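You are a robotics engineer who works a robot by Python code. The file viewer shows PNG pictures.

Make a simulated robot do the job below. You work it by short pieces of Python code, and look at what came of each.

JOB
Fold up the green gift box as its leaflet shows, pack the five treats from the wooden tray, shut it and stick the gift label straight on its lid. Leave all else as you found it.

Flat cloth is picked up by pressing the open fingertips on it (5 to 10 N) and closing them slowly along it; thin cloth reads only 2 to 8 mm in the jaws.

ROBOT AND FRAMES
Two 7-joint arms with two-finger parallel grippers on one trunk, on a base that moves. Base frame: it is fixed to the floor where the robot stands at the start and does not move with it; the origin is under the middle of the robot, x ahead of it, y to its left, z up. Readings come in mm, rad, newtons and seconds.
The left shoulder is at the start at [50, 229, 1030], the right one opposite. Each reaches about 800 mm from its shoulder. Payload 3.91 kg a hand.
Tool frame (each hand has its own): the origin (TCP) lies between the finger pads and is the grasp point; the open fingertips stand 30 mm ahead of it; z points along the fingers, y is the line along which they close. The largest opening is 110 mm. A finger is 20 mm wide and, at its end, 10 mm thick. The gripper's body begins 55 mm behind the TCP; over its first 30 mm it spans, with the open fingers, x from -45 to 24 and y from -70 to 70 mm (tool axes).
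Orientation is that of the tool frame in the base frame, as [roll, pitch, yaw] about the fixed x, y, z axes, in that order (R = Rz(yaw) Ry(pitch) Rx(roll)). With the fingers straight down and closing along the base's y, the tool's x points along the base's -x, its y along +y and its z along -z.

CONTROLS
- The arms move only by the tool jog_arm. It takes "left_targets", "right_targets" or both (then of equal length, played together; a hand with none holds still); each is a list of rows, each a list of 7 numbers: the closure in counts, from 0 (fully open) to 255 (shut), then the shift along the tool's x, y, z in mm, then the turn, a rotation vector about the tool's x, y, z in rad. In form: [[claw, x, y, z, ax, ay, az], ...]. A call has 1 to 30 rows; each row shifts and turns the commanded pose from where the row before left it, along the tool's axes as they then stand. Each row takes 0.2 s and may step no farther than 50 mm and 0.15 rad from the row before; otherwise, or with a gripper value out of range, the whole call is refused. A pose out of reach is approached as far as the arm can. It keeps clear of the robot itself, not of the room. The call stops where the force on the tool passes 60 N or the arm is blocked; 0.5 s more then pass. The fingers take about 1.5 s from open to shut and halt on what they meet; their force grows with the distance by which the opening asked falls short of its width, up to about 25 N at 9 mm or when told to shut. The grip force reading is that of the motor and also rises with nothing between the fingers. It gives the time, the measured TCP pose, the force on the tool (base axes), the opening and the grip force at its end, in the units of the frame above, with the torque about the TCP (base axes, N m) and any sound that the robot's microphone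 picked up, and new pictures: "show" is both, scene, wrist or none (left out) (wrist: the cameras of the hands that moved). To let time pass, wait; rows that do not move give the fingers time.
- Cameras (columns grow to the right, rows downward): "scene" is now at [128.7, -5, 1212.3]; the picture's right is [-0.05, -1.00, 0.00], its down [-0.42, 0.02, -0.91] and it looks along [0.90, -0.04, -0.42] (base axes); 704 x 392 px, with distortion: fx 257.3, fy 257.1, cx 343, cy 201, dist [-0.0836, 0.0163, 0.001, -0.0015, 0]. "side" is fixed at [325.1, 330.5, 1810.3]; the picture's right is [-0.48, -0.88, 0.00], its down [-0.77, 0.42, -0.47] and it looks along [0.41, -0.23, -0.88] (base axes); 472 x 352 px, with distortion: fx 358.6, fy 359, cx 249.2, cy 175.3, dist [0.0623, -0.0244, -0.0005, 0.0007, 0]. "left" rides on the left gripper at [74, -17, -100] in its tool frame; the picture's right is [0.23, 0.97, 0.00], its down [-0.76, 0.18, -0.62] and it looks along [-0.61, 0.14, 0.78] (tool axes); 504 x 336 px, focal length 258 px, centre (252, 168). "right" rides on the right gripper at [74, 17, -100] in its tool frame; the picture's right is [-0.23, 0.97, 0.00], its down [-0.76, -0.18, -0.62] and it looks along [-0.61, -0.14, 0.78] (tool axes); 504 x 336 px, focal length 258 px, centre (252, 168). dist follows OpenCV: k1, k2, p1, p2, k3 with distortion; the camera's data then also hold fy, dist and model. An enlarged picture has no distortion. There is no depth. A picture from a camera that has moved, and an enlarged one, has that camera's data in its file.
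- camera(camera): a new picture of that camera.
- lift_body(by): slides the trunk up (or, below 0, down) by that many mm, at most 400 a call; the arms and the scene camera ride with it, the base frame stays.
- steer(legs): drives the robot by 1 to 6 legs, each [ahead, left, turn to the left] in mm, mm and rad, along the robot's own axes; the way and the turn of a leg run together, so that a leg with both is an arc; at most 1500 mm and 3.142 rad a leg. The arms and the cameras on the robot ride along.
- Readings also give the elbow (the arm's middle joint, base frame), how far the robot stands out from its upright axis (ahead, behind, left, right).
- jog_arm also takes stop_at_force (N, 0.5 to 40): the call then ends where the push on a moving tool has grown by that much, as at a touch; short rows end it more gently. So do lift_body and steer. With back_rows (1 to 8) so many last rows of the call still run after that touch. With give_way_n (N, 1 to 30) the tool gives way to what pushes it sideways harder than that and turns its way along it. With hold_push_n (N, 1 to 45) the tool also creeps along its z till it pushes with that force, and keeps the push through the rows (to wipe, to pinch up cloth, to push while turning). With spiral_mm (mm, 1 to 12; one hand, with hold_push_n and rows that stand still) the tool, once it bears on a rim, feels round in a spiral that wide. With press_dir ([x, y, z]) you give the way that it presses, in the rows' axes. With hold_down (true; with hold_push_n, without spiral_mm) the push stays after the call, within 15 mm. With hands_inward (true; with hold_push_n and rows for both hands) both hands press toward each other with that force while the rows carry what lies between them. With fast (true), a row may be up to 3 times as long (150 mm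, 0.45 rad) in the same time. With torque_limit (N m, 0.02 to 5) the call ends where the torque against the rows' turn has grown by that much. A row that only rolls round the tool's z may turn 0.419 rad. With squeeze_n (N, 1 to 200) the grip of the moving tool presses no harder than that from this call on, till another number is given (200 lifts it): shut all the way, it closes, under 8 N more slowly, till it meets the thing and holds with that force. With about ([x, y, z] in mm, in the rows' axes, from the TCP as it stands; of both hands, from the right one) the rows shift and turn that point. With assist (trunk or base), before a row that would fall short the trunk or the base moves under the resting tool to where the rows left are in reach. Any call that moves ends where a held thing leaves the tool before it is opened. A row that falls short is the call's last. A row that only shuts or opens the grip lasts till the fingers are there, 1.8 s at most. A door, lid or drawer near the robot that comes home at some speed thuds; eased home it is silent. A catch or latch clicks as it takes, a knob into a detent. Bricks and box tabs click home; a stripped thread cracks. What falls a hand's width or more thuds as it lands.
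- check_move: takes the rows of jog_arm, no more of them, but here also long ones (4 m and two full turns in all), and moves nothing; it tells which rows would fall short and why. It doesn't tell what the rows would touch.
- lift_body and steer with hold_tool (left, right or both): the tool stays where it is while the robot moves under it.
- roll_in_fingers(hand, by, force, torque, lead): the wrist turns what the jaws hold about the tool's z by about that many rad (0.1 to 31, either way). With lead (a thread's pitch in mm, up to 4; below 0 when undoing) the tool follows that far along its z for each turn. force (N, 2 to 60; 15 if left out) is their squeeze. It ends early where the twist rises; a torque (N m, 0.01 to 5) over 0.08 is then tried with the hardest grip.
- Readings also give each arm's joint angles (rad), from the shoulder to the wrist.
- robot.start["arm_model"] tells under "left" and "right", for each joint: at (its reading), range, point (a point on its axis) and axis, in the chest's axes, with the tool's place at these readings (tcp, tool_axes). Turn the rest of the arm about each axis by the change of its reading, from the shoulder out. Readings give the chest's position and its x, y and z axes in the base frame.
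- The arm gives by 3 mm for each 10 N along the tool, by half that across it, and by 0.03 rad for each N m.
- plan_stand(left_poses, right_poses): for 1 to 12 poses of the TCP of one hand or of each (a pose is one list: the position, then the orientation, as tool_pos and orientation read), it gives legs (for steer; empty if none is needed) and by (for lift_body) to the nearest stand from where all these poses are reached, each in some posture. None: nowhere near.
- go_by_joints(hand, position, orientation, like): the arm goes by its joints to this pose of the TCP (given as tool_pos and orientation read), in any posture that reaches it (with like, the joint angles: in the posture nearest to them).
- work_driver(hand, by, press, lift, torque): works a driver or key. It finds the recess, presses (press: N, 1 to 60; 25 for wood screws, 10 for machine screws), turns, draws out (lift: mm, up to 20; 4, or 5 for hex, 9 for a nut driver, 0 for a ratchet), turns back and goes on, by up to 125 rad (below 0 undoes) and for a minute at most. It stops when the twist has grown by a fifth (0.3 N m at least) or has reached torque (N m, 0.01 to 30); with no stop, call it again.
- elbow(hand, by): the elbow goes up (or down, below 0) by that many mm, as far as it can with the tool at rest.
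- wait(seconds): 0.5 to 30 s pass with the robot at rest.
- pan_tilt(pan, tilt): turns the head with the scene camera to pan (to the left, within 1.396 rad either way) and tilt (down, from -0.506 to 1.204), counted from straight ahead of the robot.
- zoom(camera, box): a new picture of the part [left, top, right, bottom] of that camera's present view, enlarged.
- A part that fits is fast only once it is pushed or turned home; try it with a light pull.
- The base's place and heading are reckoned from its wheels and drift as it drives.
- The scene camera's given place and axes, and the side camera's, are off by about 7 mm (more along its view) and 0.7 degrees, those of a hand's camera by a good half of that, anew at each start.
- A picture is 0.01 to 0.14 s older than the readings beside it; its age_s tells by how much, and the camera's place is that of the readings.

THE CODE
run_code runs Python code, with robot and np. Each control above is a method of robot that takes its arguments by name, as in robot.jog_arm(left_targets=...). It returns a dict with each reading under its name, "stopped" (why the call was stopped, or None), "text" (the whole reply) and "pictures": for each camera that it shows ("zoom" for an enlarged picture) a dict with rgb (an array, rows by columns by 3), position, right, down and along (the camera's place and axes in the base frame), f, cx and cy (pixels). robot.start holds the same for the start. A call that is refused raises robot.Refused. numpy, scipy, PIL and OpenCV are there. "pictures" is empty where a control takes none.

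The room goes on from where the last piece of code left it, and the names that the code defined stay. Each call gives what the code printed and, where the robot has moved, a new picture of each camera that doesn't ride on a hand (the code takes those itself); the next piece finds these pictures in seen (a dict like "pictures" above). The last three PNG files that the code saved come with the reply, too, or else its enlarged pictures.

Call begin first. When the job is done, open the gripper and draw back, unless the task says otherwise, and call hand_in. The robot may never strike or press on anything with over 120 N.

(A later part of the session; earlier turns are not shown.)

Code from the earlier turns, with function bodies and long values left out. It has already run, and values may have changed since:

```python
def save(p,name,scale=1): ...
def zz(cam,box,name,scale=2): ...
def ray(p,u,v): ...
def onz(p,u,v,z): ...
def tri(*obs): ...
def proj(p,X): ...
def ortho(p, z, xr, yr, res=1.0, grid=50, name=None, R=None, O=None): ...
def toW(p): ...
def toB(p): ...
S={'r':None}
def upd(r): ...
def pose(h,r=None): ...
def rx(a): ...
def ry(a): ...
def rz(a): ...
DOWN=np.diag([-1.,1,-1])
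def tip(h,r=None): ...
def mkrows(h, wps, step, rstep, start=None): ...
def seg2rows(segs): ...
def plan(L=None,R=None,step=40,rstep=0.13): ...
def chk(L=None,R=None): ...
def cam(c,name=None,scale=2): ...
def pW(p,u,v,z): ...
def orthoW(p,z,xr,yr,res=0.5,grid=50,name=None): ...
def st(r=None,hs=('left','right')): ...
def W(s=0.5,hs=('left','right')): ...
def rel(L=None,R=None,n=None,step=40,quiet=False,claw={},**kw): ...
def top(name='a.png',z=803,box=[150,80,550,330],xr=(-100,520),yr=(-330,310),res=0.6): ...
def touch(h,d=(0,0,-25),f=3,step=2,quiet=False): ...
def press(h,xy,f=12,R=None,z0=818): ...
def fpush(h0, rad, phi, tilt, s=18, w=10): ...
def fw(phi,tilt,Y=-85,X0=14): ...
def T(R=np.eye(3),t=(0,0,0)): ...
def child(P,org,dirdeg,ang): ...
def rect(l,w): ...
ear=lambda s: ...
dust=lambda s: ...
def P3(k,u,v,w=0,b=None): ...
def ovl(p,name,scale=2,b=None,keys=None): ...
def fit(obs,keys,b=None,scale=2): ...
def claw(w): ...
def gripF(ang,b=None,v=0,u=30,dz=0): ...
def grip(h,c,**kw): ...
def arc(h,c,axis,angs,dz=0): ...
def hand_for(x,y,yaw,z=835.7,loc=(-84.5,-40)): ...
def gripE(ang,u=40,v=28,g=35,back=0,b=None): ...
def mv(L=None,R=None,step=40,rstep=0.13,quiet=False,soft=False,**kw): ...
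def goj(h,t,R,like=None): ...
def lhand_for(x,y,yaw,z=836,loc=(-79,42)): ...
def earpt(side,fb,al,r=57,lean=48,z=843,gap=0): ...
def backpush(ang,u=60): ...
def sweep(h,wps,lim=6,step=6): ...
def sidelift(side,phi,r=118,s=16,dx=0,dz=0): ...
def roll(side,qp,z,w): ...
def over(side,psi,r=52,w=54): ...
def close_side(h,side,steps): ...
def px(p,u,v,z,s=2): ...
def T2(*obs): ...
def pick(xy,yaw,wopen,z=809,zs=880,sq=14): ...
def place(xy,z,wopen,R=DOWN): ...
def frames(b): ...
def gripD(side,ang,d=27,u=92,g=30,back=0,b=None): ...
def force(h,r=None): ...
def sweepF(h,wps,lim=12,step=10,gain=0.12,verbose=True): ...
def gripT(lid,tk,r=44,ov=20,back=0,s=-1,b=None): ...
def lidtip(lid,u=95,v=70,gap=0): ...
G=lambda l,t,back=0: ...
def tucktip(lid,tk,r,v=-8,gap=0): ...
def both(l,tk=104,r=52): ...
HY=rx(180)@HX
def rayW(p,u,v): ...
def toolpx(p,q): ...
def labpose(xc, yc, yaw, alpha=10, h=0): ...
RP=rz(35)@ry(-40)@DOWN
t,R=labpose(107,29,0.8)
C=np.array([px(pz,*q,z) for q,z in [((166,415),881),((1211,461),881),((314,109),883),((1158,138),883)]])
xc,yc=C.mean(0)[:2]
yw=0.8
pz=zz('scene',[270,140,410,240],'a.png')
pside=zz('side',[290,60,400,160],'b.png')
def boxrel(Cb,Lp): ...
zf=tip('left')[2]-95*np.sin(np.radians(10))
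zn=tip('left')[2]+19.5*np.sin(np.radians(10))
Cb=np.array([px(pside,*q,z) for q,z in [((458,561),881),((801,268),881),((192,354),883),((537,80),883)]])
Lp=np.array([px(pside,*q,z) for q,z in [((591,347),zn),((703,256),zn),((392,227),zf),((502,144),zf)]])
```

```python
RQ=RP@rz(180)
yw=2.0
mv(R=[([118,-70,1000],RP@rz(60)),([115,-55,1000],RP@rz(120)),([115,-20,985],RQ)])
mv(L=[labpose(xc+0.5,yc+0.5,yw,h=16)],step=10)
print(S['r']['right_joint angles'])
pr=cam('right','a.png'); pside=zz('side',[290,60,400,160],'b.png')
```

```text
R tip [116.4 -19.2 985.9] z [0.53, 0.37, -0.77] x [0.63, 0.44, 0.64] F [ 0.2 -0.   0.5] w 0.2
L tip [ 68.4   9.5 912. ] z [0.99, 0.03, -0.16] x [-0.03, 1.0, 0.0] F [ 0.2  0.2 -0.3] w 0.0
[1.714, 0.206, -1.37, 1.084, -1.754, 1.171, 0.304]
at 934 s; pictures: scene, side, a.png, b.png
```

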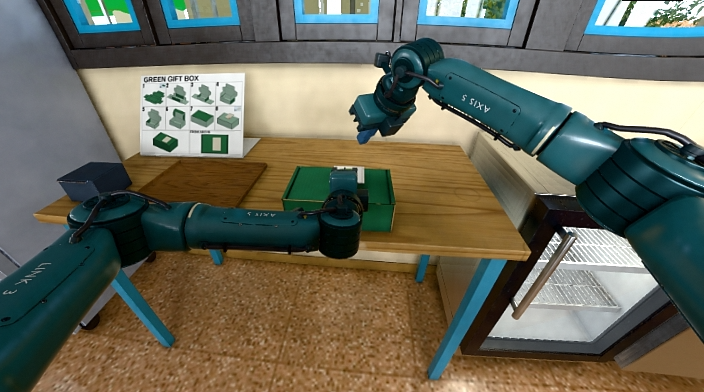

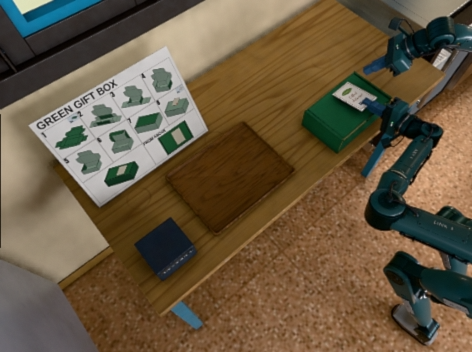

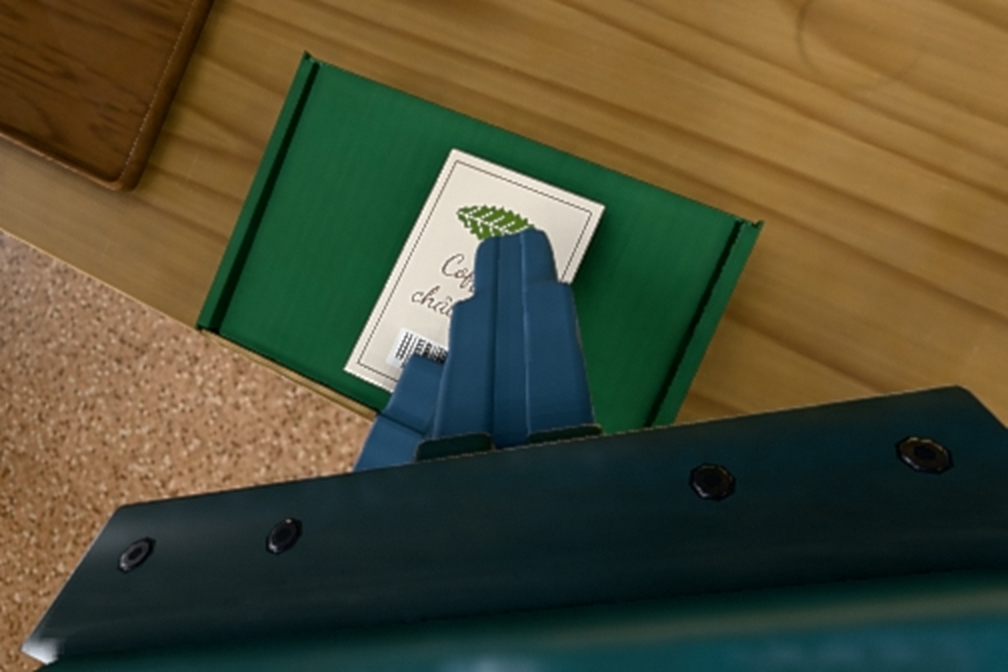

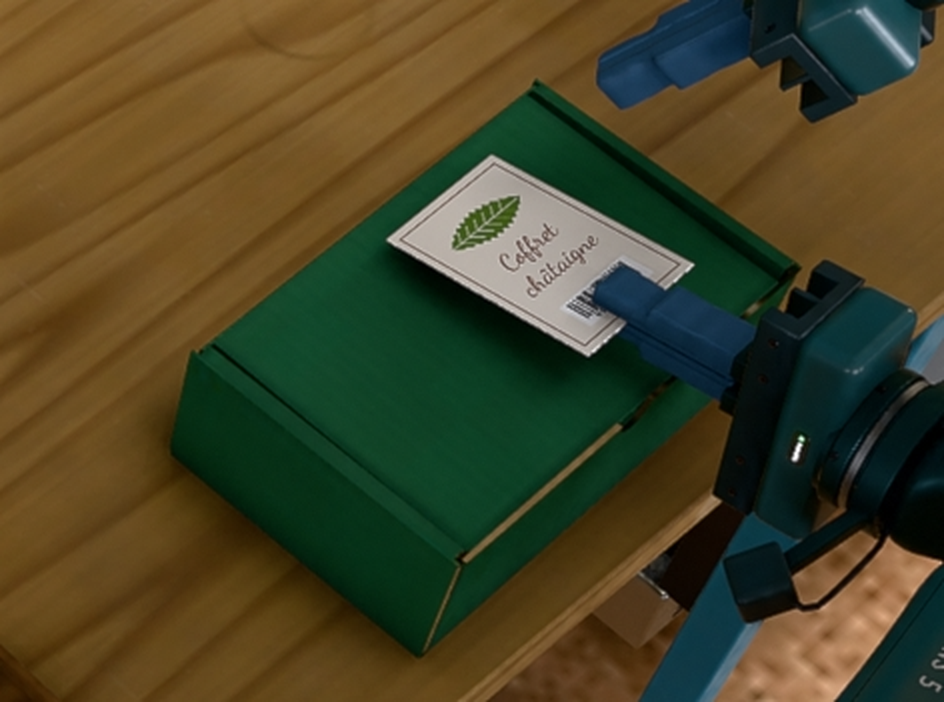

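```python
def labz():
    t=tip('left'); z=pose('left')[1][:,2]; return (t-19.5*z)[2],(t+95*z)[2]
zn,zf=labz(); print(zn,zf)
Lp=np.array([px(pside,*q,z) for q,z in [((587,356),zn),((695,264),zn),((386,239),zf),((492,154),zf)]])
boxrel(Cb,Lp)
bl,br,fl=px(pr,306,52,883),px(pr,762,223,883),px(pr,197,327,881); rs=px(pr,675,422,882)
print(bl,br,fl,rs)
Cr=np.array([fl,br+(fl-bl),bl,br])
a,b_,c=px(pr,452,149,zf),px(pr,605,206,zf),px(pr,344,370,zn)
boxrel(Cr,np.array([c,b_+c-a,a,b_]))
print(np.degrees(np.arctan2(br[1]-rs[1],br[0]-rs[0])))
```

```text
915.1732410370121 896.3433456787154
box c [109.7  38.9 882. ] yaw 1.74 label rel [[-55.1, 19.0, 33.2], [-55.4, -57.6, 33.2], [57.2, 18.5, 14.3], [57.2, -57.6, 14.3]] far mid [ 57.2 -19.5  14.3] centre [  1.  -19.4  23.8] skew long -0.11 short -0.09
[182.9 144.8 883. ] [ 188.2 -101.3  883. ] [ 24.7 142.5 881. ] [  87.8 -104.7  882. ]
box c [106.5  20.6 882. ] yaw 1.11 label rel [[-58.0, 22.2, 33.2], [-56.8, -55.4, 33.2], [56.0, 22.8, 14.3], [57.2, -54.8, 14.3]] far mid [ 56.6 -16.   14.3] centre [ -0.4 -16.3  23.8] skew long 0.3 short 0.84
1.9258419911649698
at 934 s; pictures: none, as the robot has not moved
```

```python
yc2=yc+0.5-3.2; xc2=xc+0.8; yw=1.8
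mv(L=[labpose(xc2,yc2,yw,h=12)],step=10)
mv(R=[([165,-62,950],RQ),([165,-62,895],RQ)],step=20)
for i in range(14):
    rel(R=[0,0,-1.2],n=1,quiet=True); F=force('right'); print(tip('right'),F)
    if F[2]>3: break
W(0.5)
```

```text
L tip [ 69.    5.  909.9] z [0.98, 0.03, -0.18] x [-0.04, 1.0, -0.0] F [-0.7 -0.  -0.9] w 0.0
R tip [165.6 -59.4 893.1] z [0.53, 0.37, -0.76] x [0.63, 0.44, 0.64] F [ 0.2 -0.2  0. ] w 0.2
[165.5 -59.4 892.8] [-0.  -0.6  0.5]
[165.1 -60.4 893.1] [-0.3  0.6 -0.6]
[165.  -60.9 891.3] [ 0.3  0.3 -1. ]
[164.8 -60.1 889.7] [-0.7 -0.4  0.5]
[165.3 -61.1 889. ] [ 0.3 -0.4 -0.4]
[163.9 -60.  886.6] [ 0.3 -0.4  0. ]
[164.7 -60.6 887.9] [0.  1.  1.4]
[164.6 -60.6 887.9] [-0.3  0.3  2. ]
[164.7 -60.5 887.8] [ 0.1 -1.   3.8]
L tip [ 68.8   5.2 909.9] z [0.98, 0.03, -0.18] x [-0.04, 1.0, -0.0] F [ 0.2  0.4 -0.2] w 0.0
R tip [164.8 -60.7 887.9] z [0.53, 0.37, -0.76] x [0.63, 0.43, 0.65] F [ 1.  -0.9  5.4] w 0.2
at 942 s; pictures: scene, side
```

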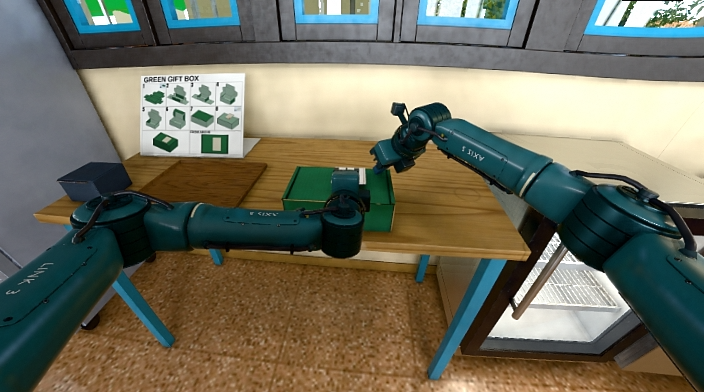

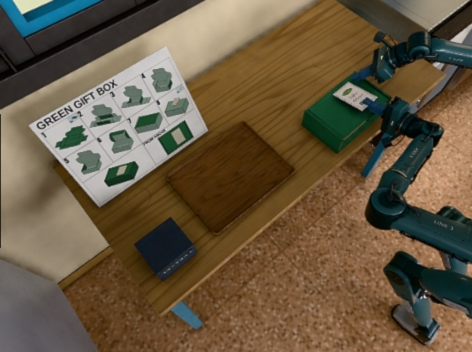

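```python
mv(R=[([160,-62,930],RQ),([135,-15,985],RQ)],step=25)
mv(L=[labpose(xc2,yc2,yw,h=4.5)],step=4)
print(labz())
pr=cam('right','a.png'); pside=zz('side',[290,60,400,160],'b.png'); zz('left',[170,10,330,150],'c.png')
```

```text
R tip [133.6 -14.4 980.8] z [0.52, 0.37, -0.77] x [0.63, 0.45, 0.64] F [ 0.7 -0.2 -0.1] w 0.2
L tip [ 68.8   7.2 902.6] z [0.98, 0.03, -0.18] x [-0.04, 1.0, -0.0] F [ 0.3  0.3 -1.2] w 0.0
(np.float64(906.028417351472), np.float64(885.6192541841909))
at 944 s; pictures: scene, side, a.png, b.png, c.png
```

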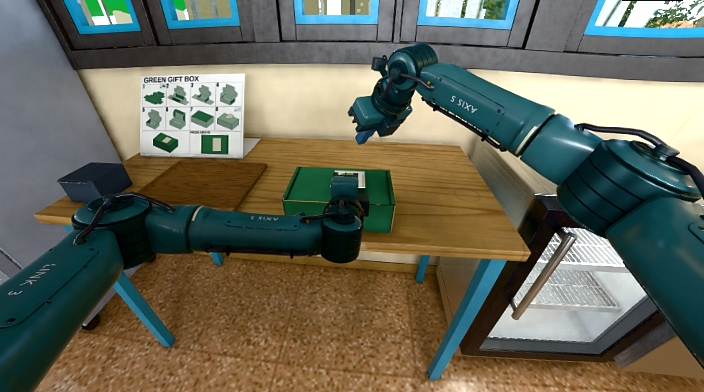

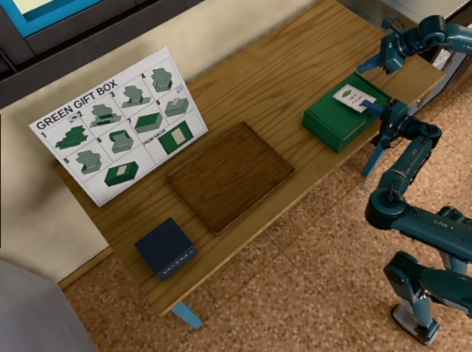

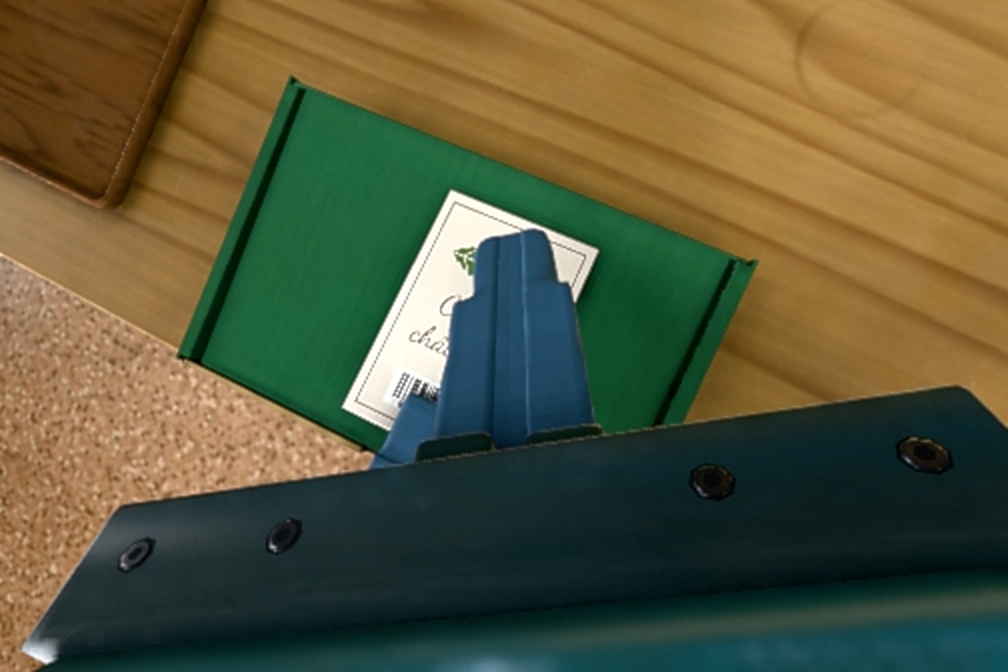

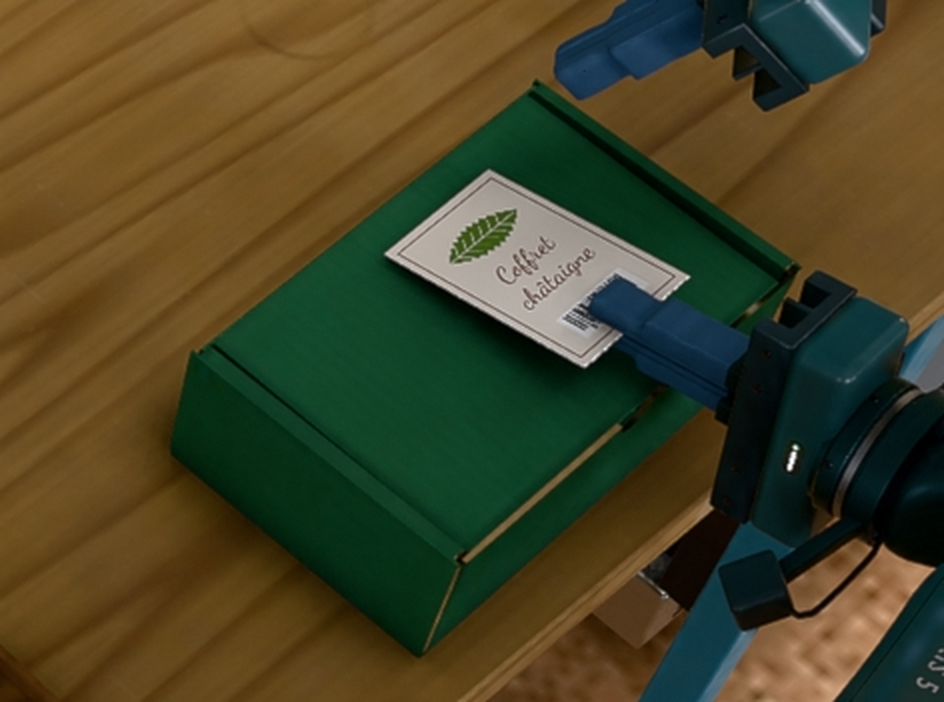

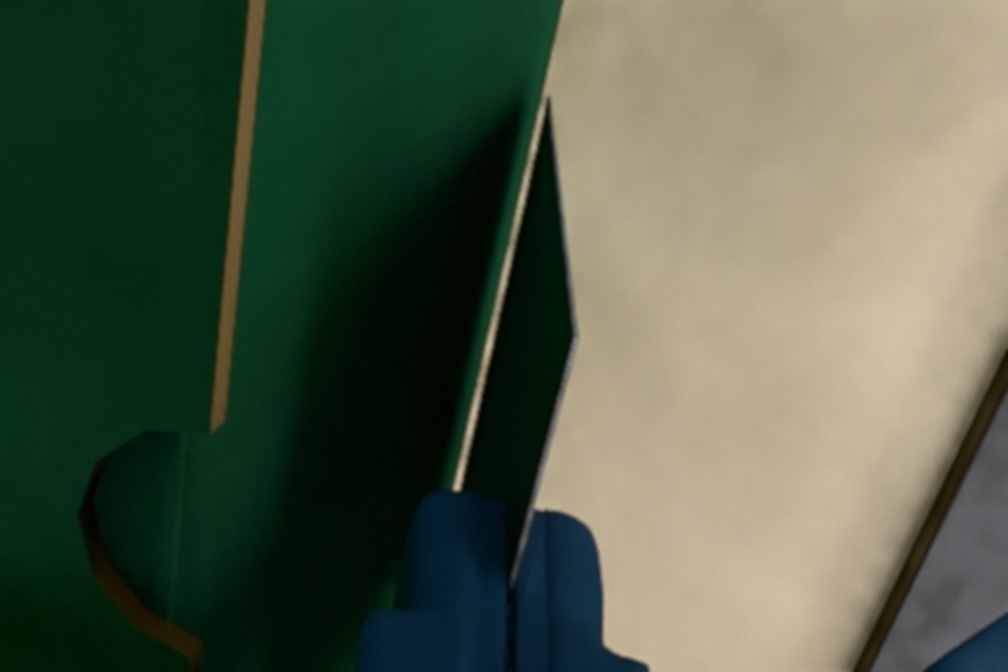

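```python
zn,zf=labz()
Lp=np.array([px(pside,*q,z) for q,z in [((585,368),zn),((691,277),zn),((384,255),zf),((490,169),zf)]])
boxrel(Cb,Lp)
bl,br,fl=px(pr,291,76,883),px(pr,757,261,883),px(pr,177,356,881); rs=px(pr,684,421,882)
print(bl,br,fl,rs)
Cr=np.array([fl,br+(fl-bl),bl,br])
a,b_,c=px(pr,451,190,zf),px(pr,599,249,zf),px(pr,342,406,zn)
boxrel(Cr,np.array([c,b_+c-a,a,b_])); print(a,b_,c)
```

```text
box c [109.7  38.9 882. ] yaw 1.74 label rel [[-55.9, 17.4, 24.0], [-56.0, -58.5, 24.0], [56.1, 17.9, 3.6], [56.3, -59.1, 3.6]] far mid [ 56.2 -20.6   3.6] centre [  0.1 -20.6  13.8] skew long -0.03 short 0.08
[182.1 144.1 883. ] [ 187.5 -101.1  883. ] [ 24.5 142.8 881. ] [ 108.6 -103.5  882. ]
box c [106.   20.8 882. ] yaw 1.01 label rel [[-56.1, 19.1, 24.0], [-54.9, -57.2, 24.0], [55.8, 19.3, 3.6], [56.9, -57.0, 3.6]] far mid [ 56.3 -18.9   3.6] centre [  0.4 -19.   13.8] skew long 0.09 short 0.84
[161.4  41.1 885.6] [163.9 -35.2 885.6] [ 49.6  39.  906. ]
at 944 s; pictures: none, as the robot has not moved
```

```python
mv(R=[([158,10,930],RQ),([160.5,11,900],RQ)],step=20)
rel(L=[0.8,-0.4,-3.6],n=4); print(labz())
zz('left',[170,10,330,150],'a.png'); pr=cam('right','b.png')
```

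```text
R tip [160.5  10.1 899.8] z [0.53, 0.37, -0.76] x [0.63, 0.43, 0.65] F [-0.   0.8  0.2] w 0.2
L tip [ 70.5   7.7 898.2] z [0.98, 0.03, -0.18] x [-0.04, 1.0, -0.0] F [ 0.5 -0.  -1.2] w 0.0
(np.float64(901.628417351472), np.float64(881.219254184191))
at 947 s; pictures: scene, side, a.png, b.png
```

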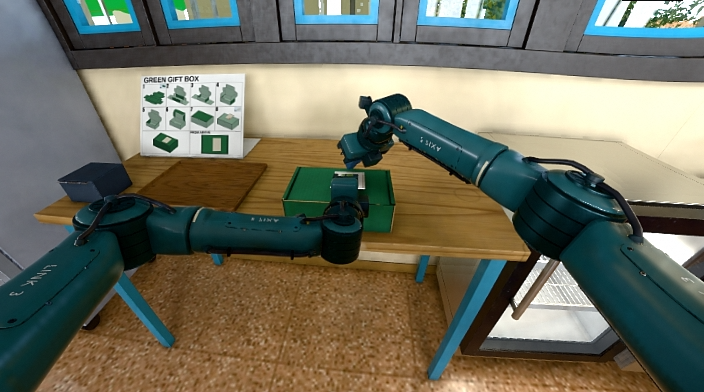

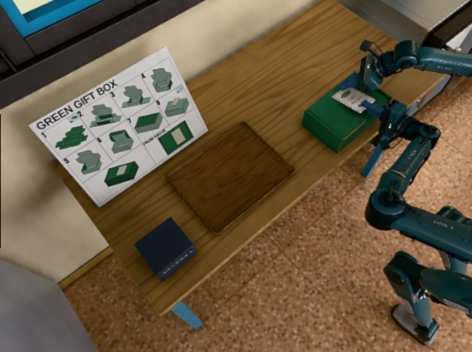

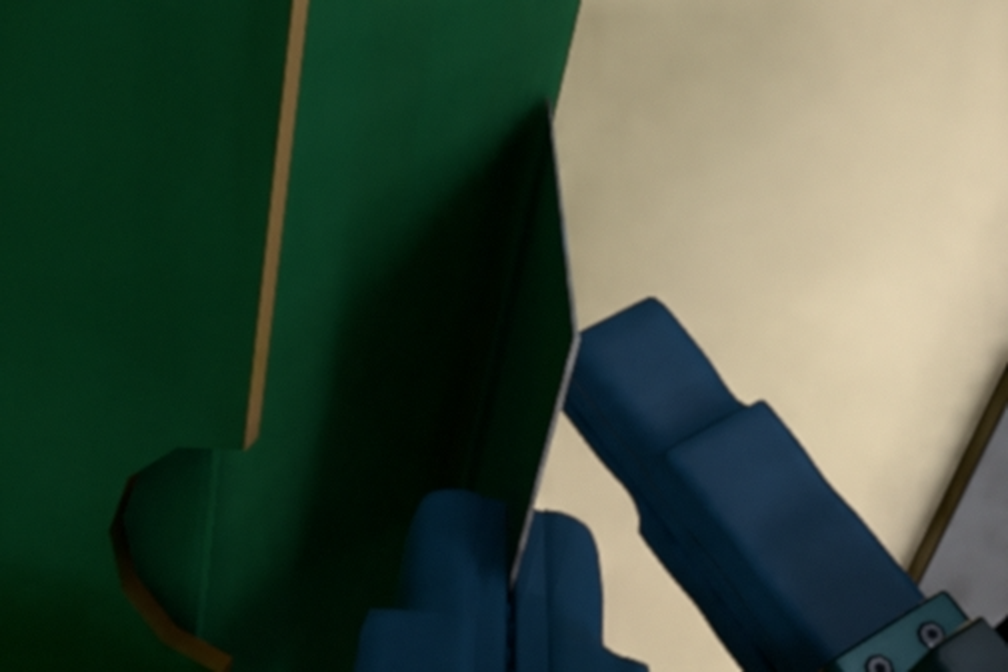

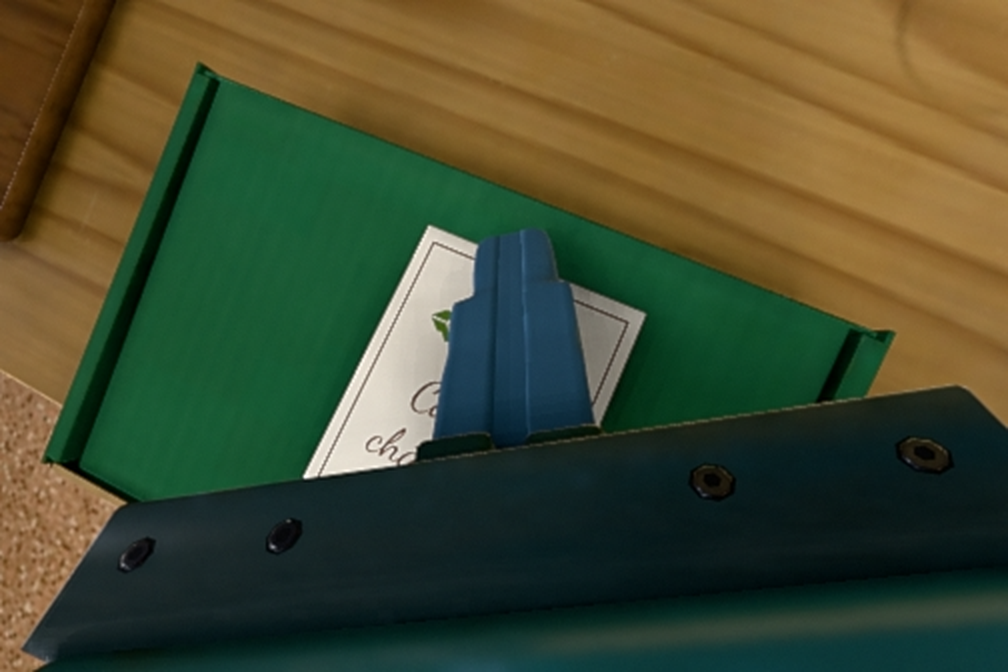

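```python
a,b_=px(pr,429,225,881.5),px(pr,646,314,881.5); e=tip('right')-10*pose('right')[1][:,0]
print(a,b_,e)
bl,br,fl=px(pr,198,63,883),px(pr,894,332,883),px(pr,45,460,881)
c=px(pr,305,477,895); boxrel(np.array([fl,br+(fl-bl),bl,br]),np.array([c,b_+c-a,a,b_]))
dx=((a[0]+b_[0])/2-9)-e[0]; dy=(a[1]+b_[1])/2-e[1]; print(dx,dy)
rel(R=[dx,dy,-6],n=3)
Rm=pose('right')[1]
r=upd(robot.jog_arm(right_targets=[[255,0,0,0,0,0,0]]*10,hold_push_n=5,press_dir=(Rm.T@np.array([0,0,-1.])).tolist(),hold_down=True)); st()
pr=cam('right','a.png'); zz('left',[170,10,330,150],'b.png')
```

```text
[162.   42.7 881.5] [164.  -34.4 881.5] [154.    6.  893.5]
box c [105.5  21.4 882. ] yaw 1.35 label rel [[-33.2, 20.7, 13.0], [-33.1, -56.5, 13.0], [56.9, 20.0, -0.5], [57.1, -57.2, -0.5]] far mid [ 57.  -18.6  -0.5] centre [ 11.9 -18.2   6.2] skew long -0.43 short 0.11
-0.009805726972047069 -1.8679091660908016
R tip [162.4   8.5 894.9] z [0.53, 0.37, -0.76] x [0.63, 0.44, 0.65] F [-0.8  0.5  0.2] w 0.2
L tip [ 70.4   7.6 897.9] z [0.98, 0.04, -0.18] x [-0.04, 1.0, -0.0] F [ 1.6  0.5 -0.5] w 0.0
R tip [160.1   7.9 889. ] z [0.53, 0.37, -0.76] x [0.62, 0.43, 0.65] F [-0.3 -0.5  5.3] w 0.2
at 950 s; pictures: scene, side, a.png, b.png
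```

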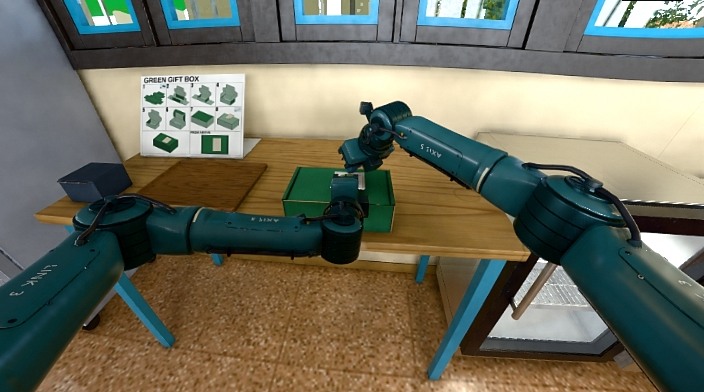

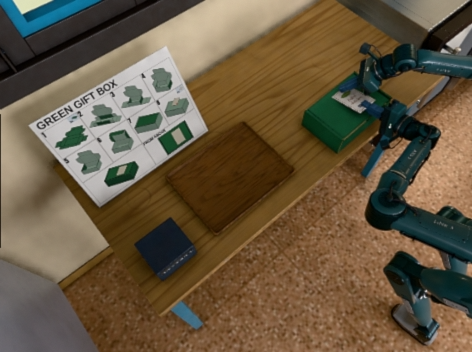

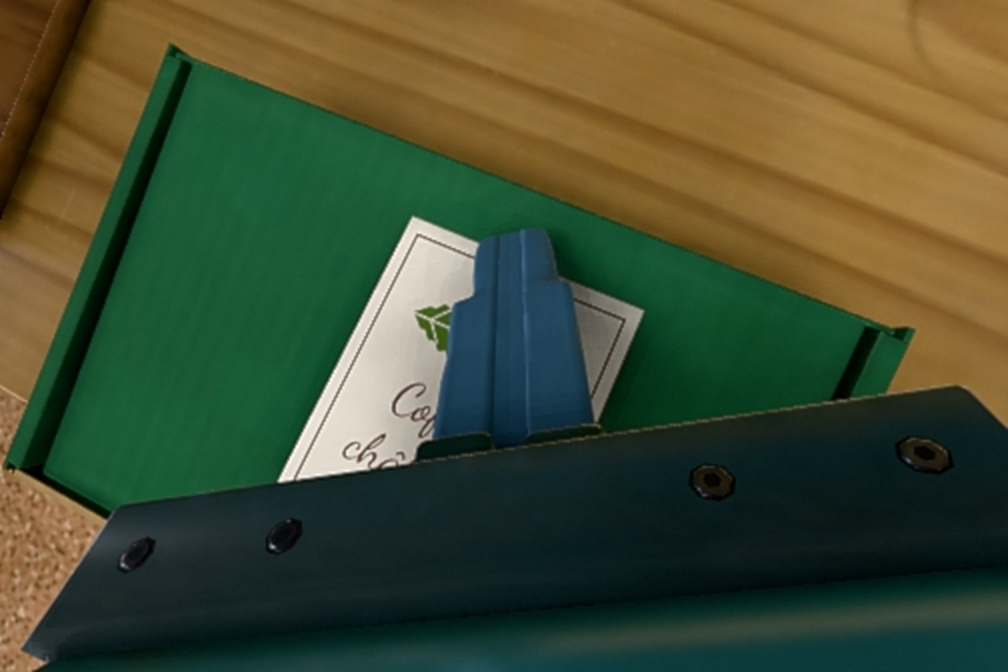

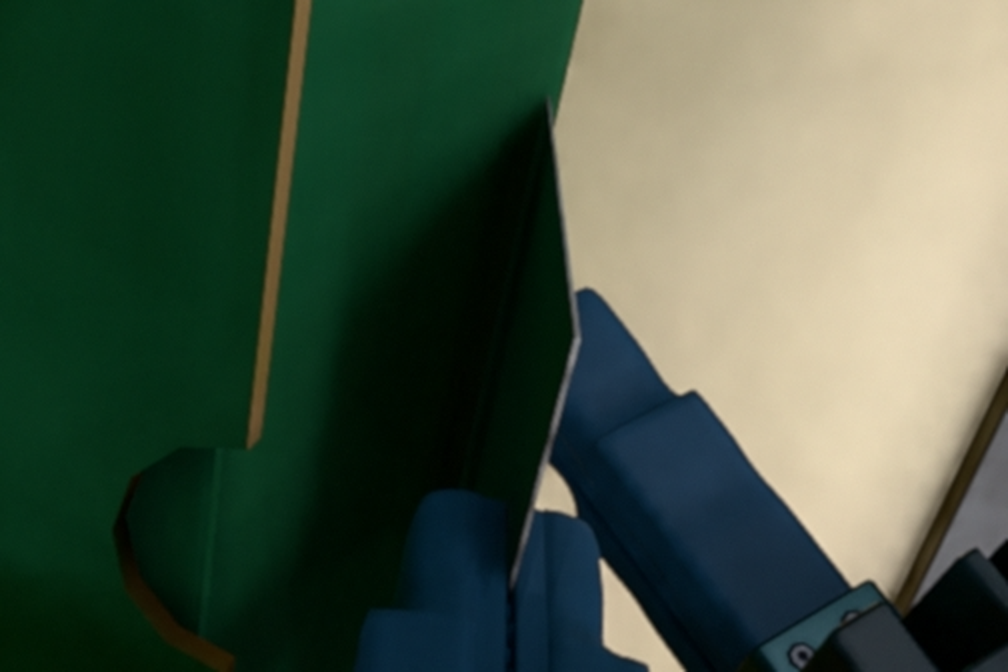

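```python
grip('left',claw(7)); W(0.5)
zz('left',[170,10,330,150],'a.png')
r=upd(robot.jog_arm(left_targets=[[claw(7),0,0,-1.5,0,0,0]]*8)); st()
zz('left',[170,10,330,150],'b.png'); pr=cam('right','c.png')
```

```text
L tip [ 69.9   7.3 897.7] z [0.98, 0.03, -0.18] x [-0.03, 1.0, -0.0] F [ 1.  -0.3  0. ] w 6.0
R tip [160.3   8.  888.7] z [0.53, 0.37, -0.76] x [0.62, 0.43, 0.65] F [-0.1 -0.5  4.7] w 0.2
L tip [ 57.5   6.4 899.8] z [0.98, 0.03, -0.18] x [-0.03, 1.0, -0.0] F [ 0.1 -0.1 -0.3] w 6.0
R tip [160.2   7.7 888.7] z [0.53, 0.37, -0.76] x [0.62, 0.43, 0.65] F [-0.5 -0.1  4.9] w 0.2
at 953 s; pictures: scene, side, a.png, b.png, c.png
```

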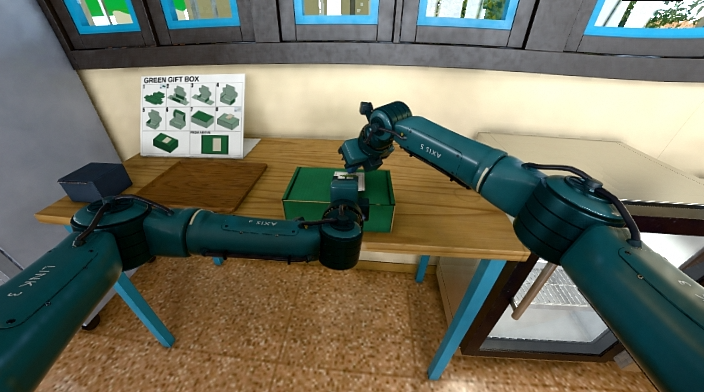

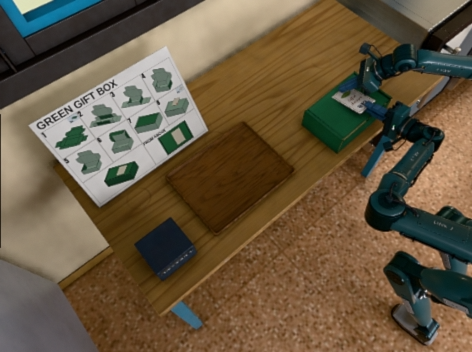

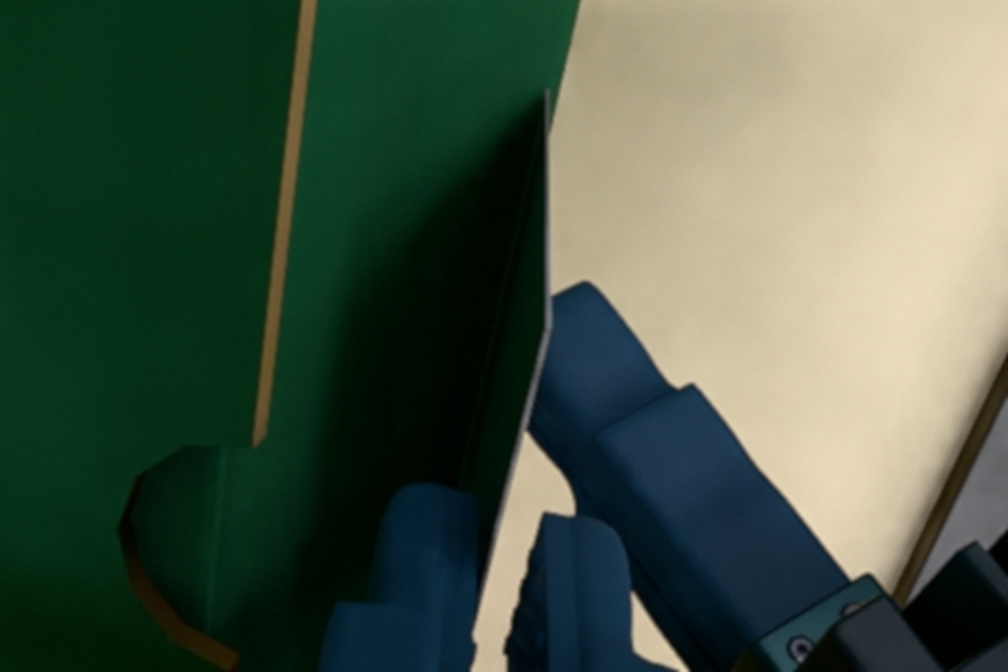

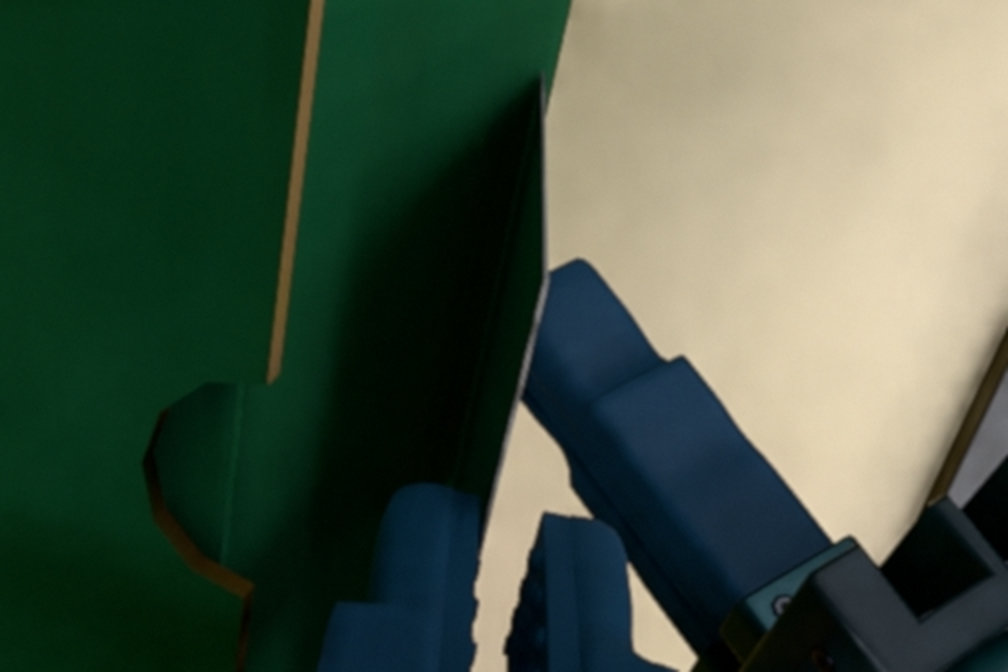

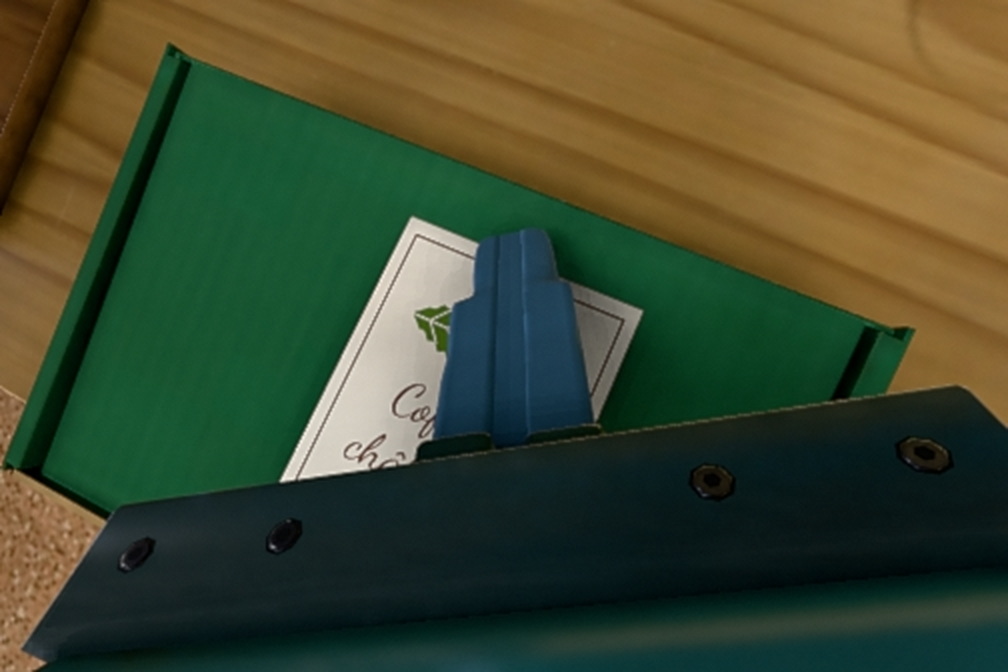

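```python
rel(L=[-6,0,-2.5],n=4); rel(L=[-14,0,0],n=10); W(0.5)
print(S['r']['text'][-200:])
mv(L=[([-30,8,915],pose('left')[1])],step=15)
zz('left',[150,10,330,170],'a.png'); pr=cam('right','b.png'); pside=zz('side',[290,60,400,160],'c.png')
```

```text
L tip [ 52.5   7.3 898.3] z [0.98, 0.03, -0.18] x [-0.03, 1.0, 0.0] F [ 0.5  0.3 -0.4] w 6.0
L tip [ 37.7   5.1 897.9] z [0.98, 0.03, -0.17] x [-0.03, 1.0, 0.0] F [-0.3 -0.3 -1.1] w 5.9
L tip [ 38.    5.4 897.9] z [0.98, 0.03, -0.17] x [-0.03, 1.0, 0.0] F [-0.6 -0.1 -0.1] w 5.9
R tip [160.3   8.2 887.4] z [0.53, 0.37, -0.76] x [0.62, 0.43, 0.65] F [ 0.  -0.8  5.3] w 0.2
stands out: [722.0, 295.0, 392.0, 295.0]
chest position: [204.3, -536.5, 1029.6]
chest axes: [[0.976, 0.2179, 0.0006], [-0.2179, 0.976, 0.0001], [-0.0005, -0.0002, 1.0]]
head pan, tilt: [0.098, 0.599]
L tip [-30.    8.5 916.2] z [0.98, 0.03, -0.17] x [-0.03, 1.0, 0.0] F [ 0.1 -0.3  0.6] w 5.9
at 958 s; pictures: scene, side, a.png, b.png, c.png
```

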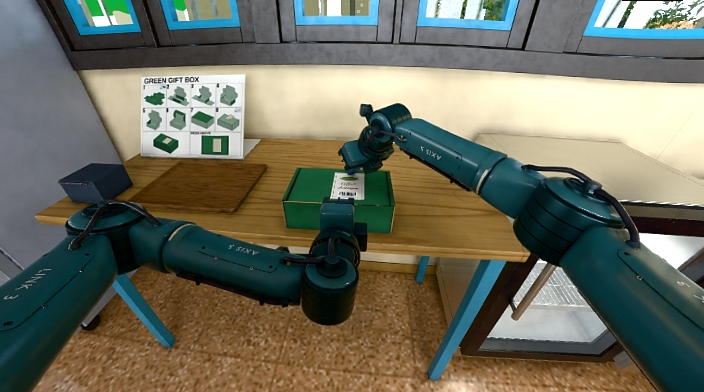

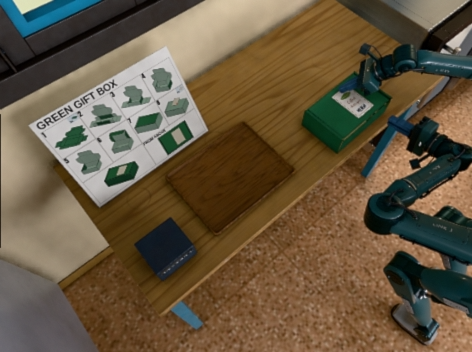

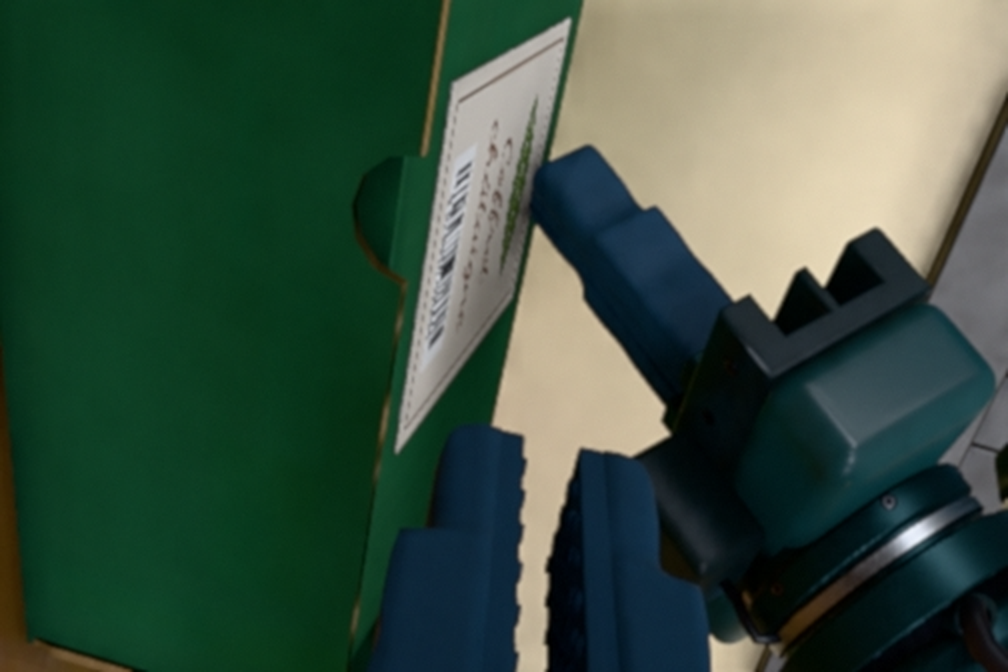

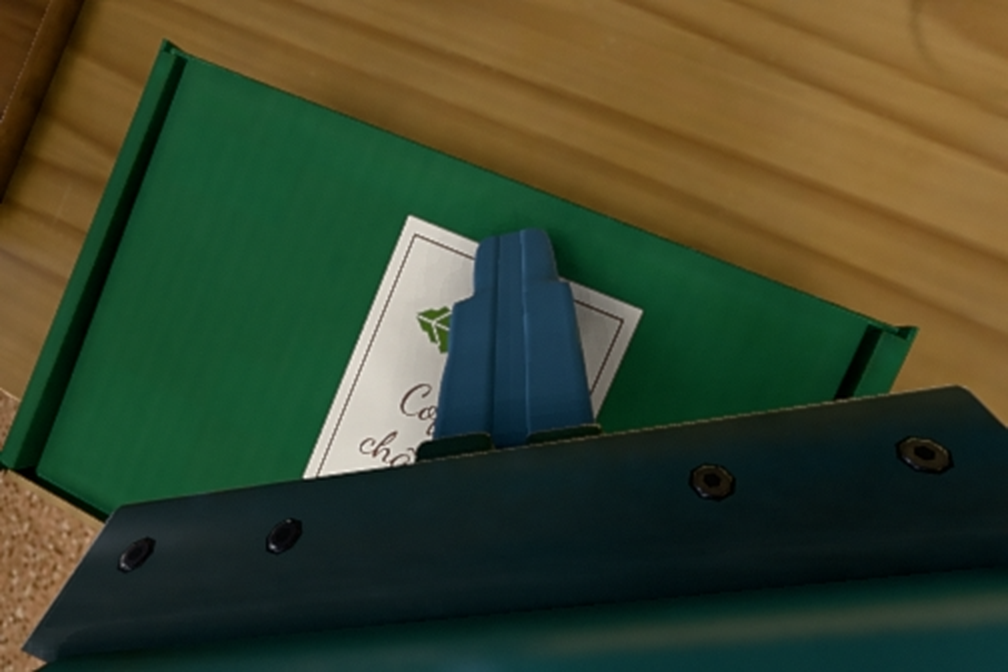

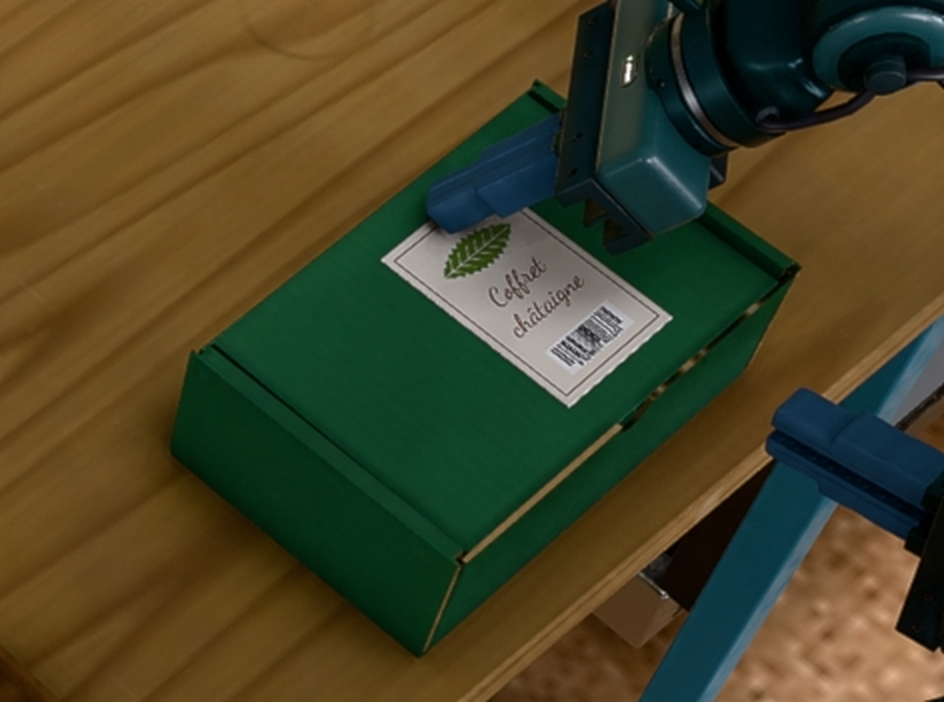

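```python
mv(L=[([-40,200,960],HY)],quiet=True)
rel(R=[0,0,15],n=3)
mv(R=[([70,-20,985],RQ)],step=25)
pr=cam('right','a.png'); pside=zz('side',[290,60,400,160],'b.png')
```

```text
R tip [160.3   7.5 897.6] z [0.53, 0.37, -0.76] x [0.63, 0.44, 0.65] F [ 0.2 -0.8  0.8] w 0.2
R tip [ 70.2 -20.4 987.1] z [0.53, 0.36, -0.77] x [0.63, 0.44, 0.64] F [-0.2  0.7  1.2] w 0.2
at 963 s; pictures: scene, side, a.png, b.png
```

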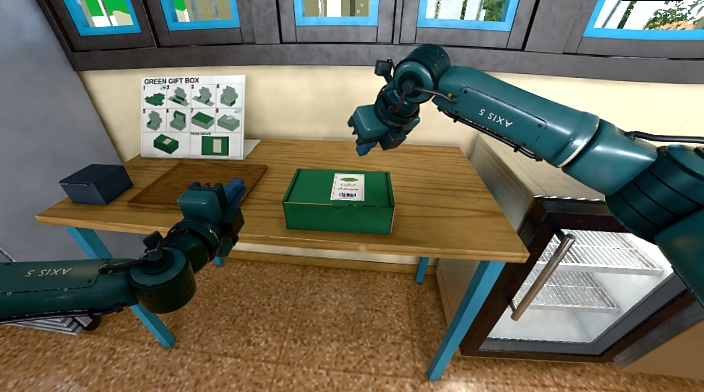

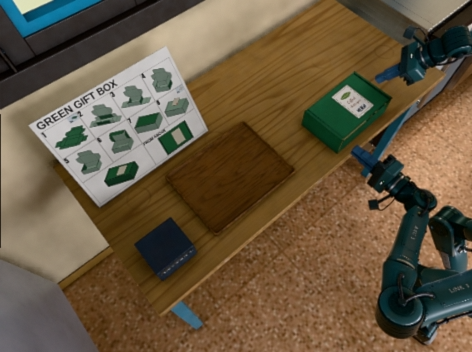

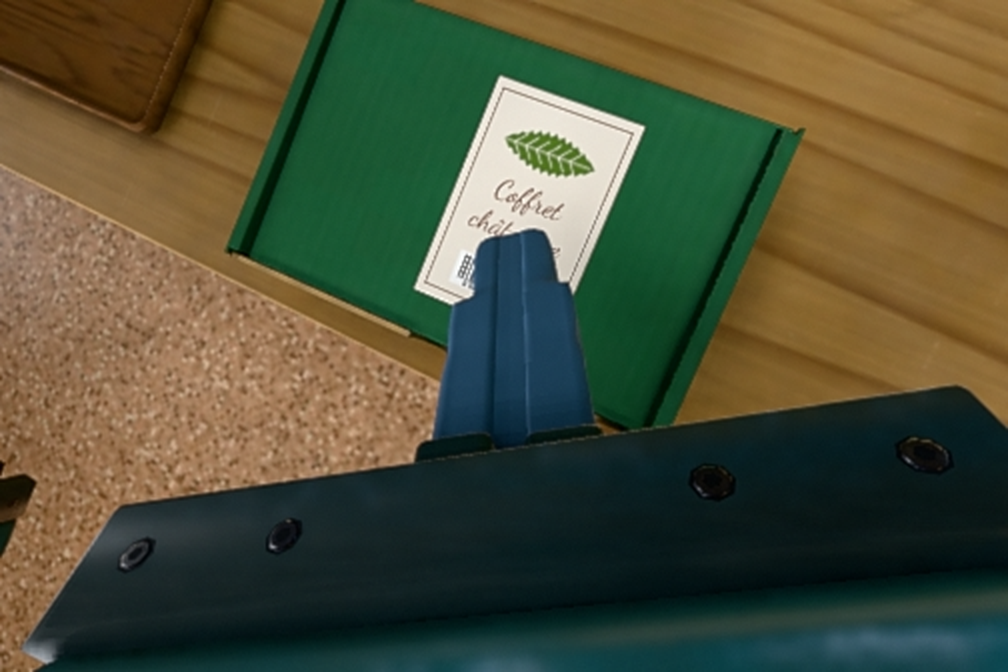

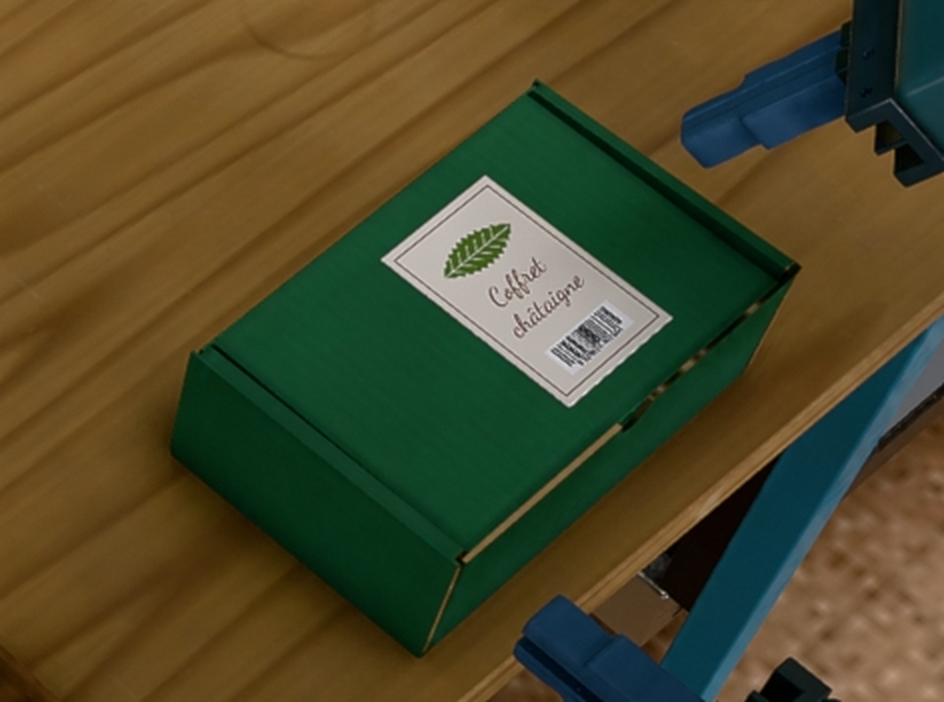

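```python
Lp=np.array([px(pside,*q,z) for q,z in [((570,407),877),((672,317),877),((381,260),881),((486,176),881)]])
boxrel(Cb,Lp)
mv(L=[([-40,300,1000],HY)],R=[([20,-60,1000],rz(-135)@ry(-10)@DOWN if False else RQ)],quiet=True)
r=upd(robot.steer(legs=[[190,0,0]])); st()
print(toW(S['r']['chest position']))
RD=rz(-180)@DOWN
print(pose('right')[1].round(2), S['r']['right_joint angles'])
chk(R=[([110,-20,985],rz(-160)@DOWN),([110,10,985],RD),([160,30,890],RD),([60,-20,890],RD)])
```

```text
box c [109.7  38.9 882. ] yaw 1.74 label rel [[-56.4, 16.3, -5.0], [-55.8, -59.0, -5.0], [57.0, 17.6, -1.0], [56.7, -58.3, -1.0]] far mid [ 56.9 -20.4  -1. ] centre [  0.4 -20.9  -3. ] skew long 0.49 short 0.15
L tip [149.8 300.8 999.9] z [1.0, 0.0, -0.0] x [-0.0, 1.0, 0.0] F [-0.  -0.2 -0.1] w 5.9
R tip [209.8 -57.9 999.6] z [0.52, 0.37, -0.76] x [0.63, 0.44, 0.64] F [0.3 0.3 0.1] w 0.2
[-359.6  -38.1 1034.2]
[[ 0.6  0.6  0.5]
 [ 0.4 -0.8  0.4]
 [ 0.6 -0.  -0.8]] [1.724, 0.499, -1.351, 1.642, -1.778, 1.255, 0.578]
every row is in reach
at 966 s; pictures: scene, side
```

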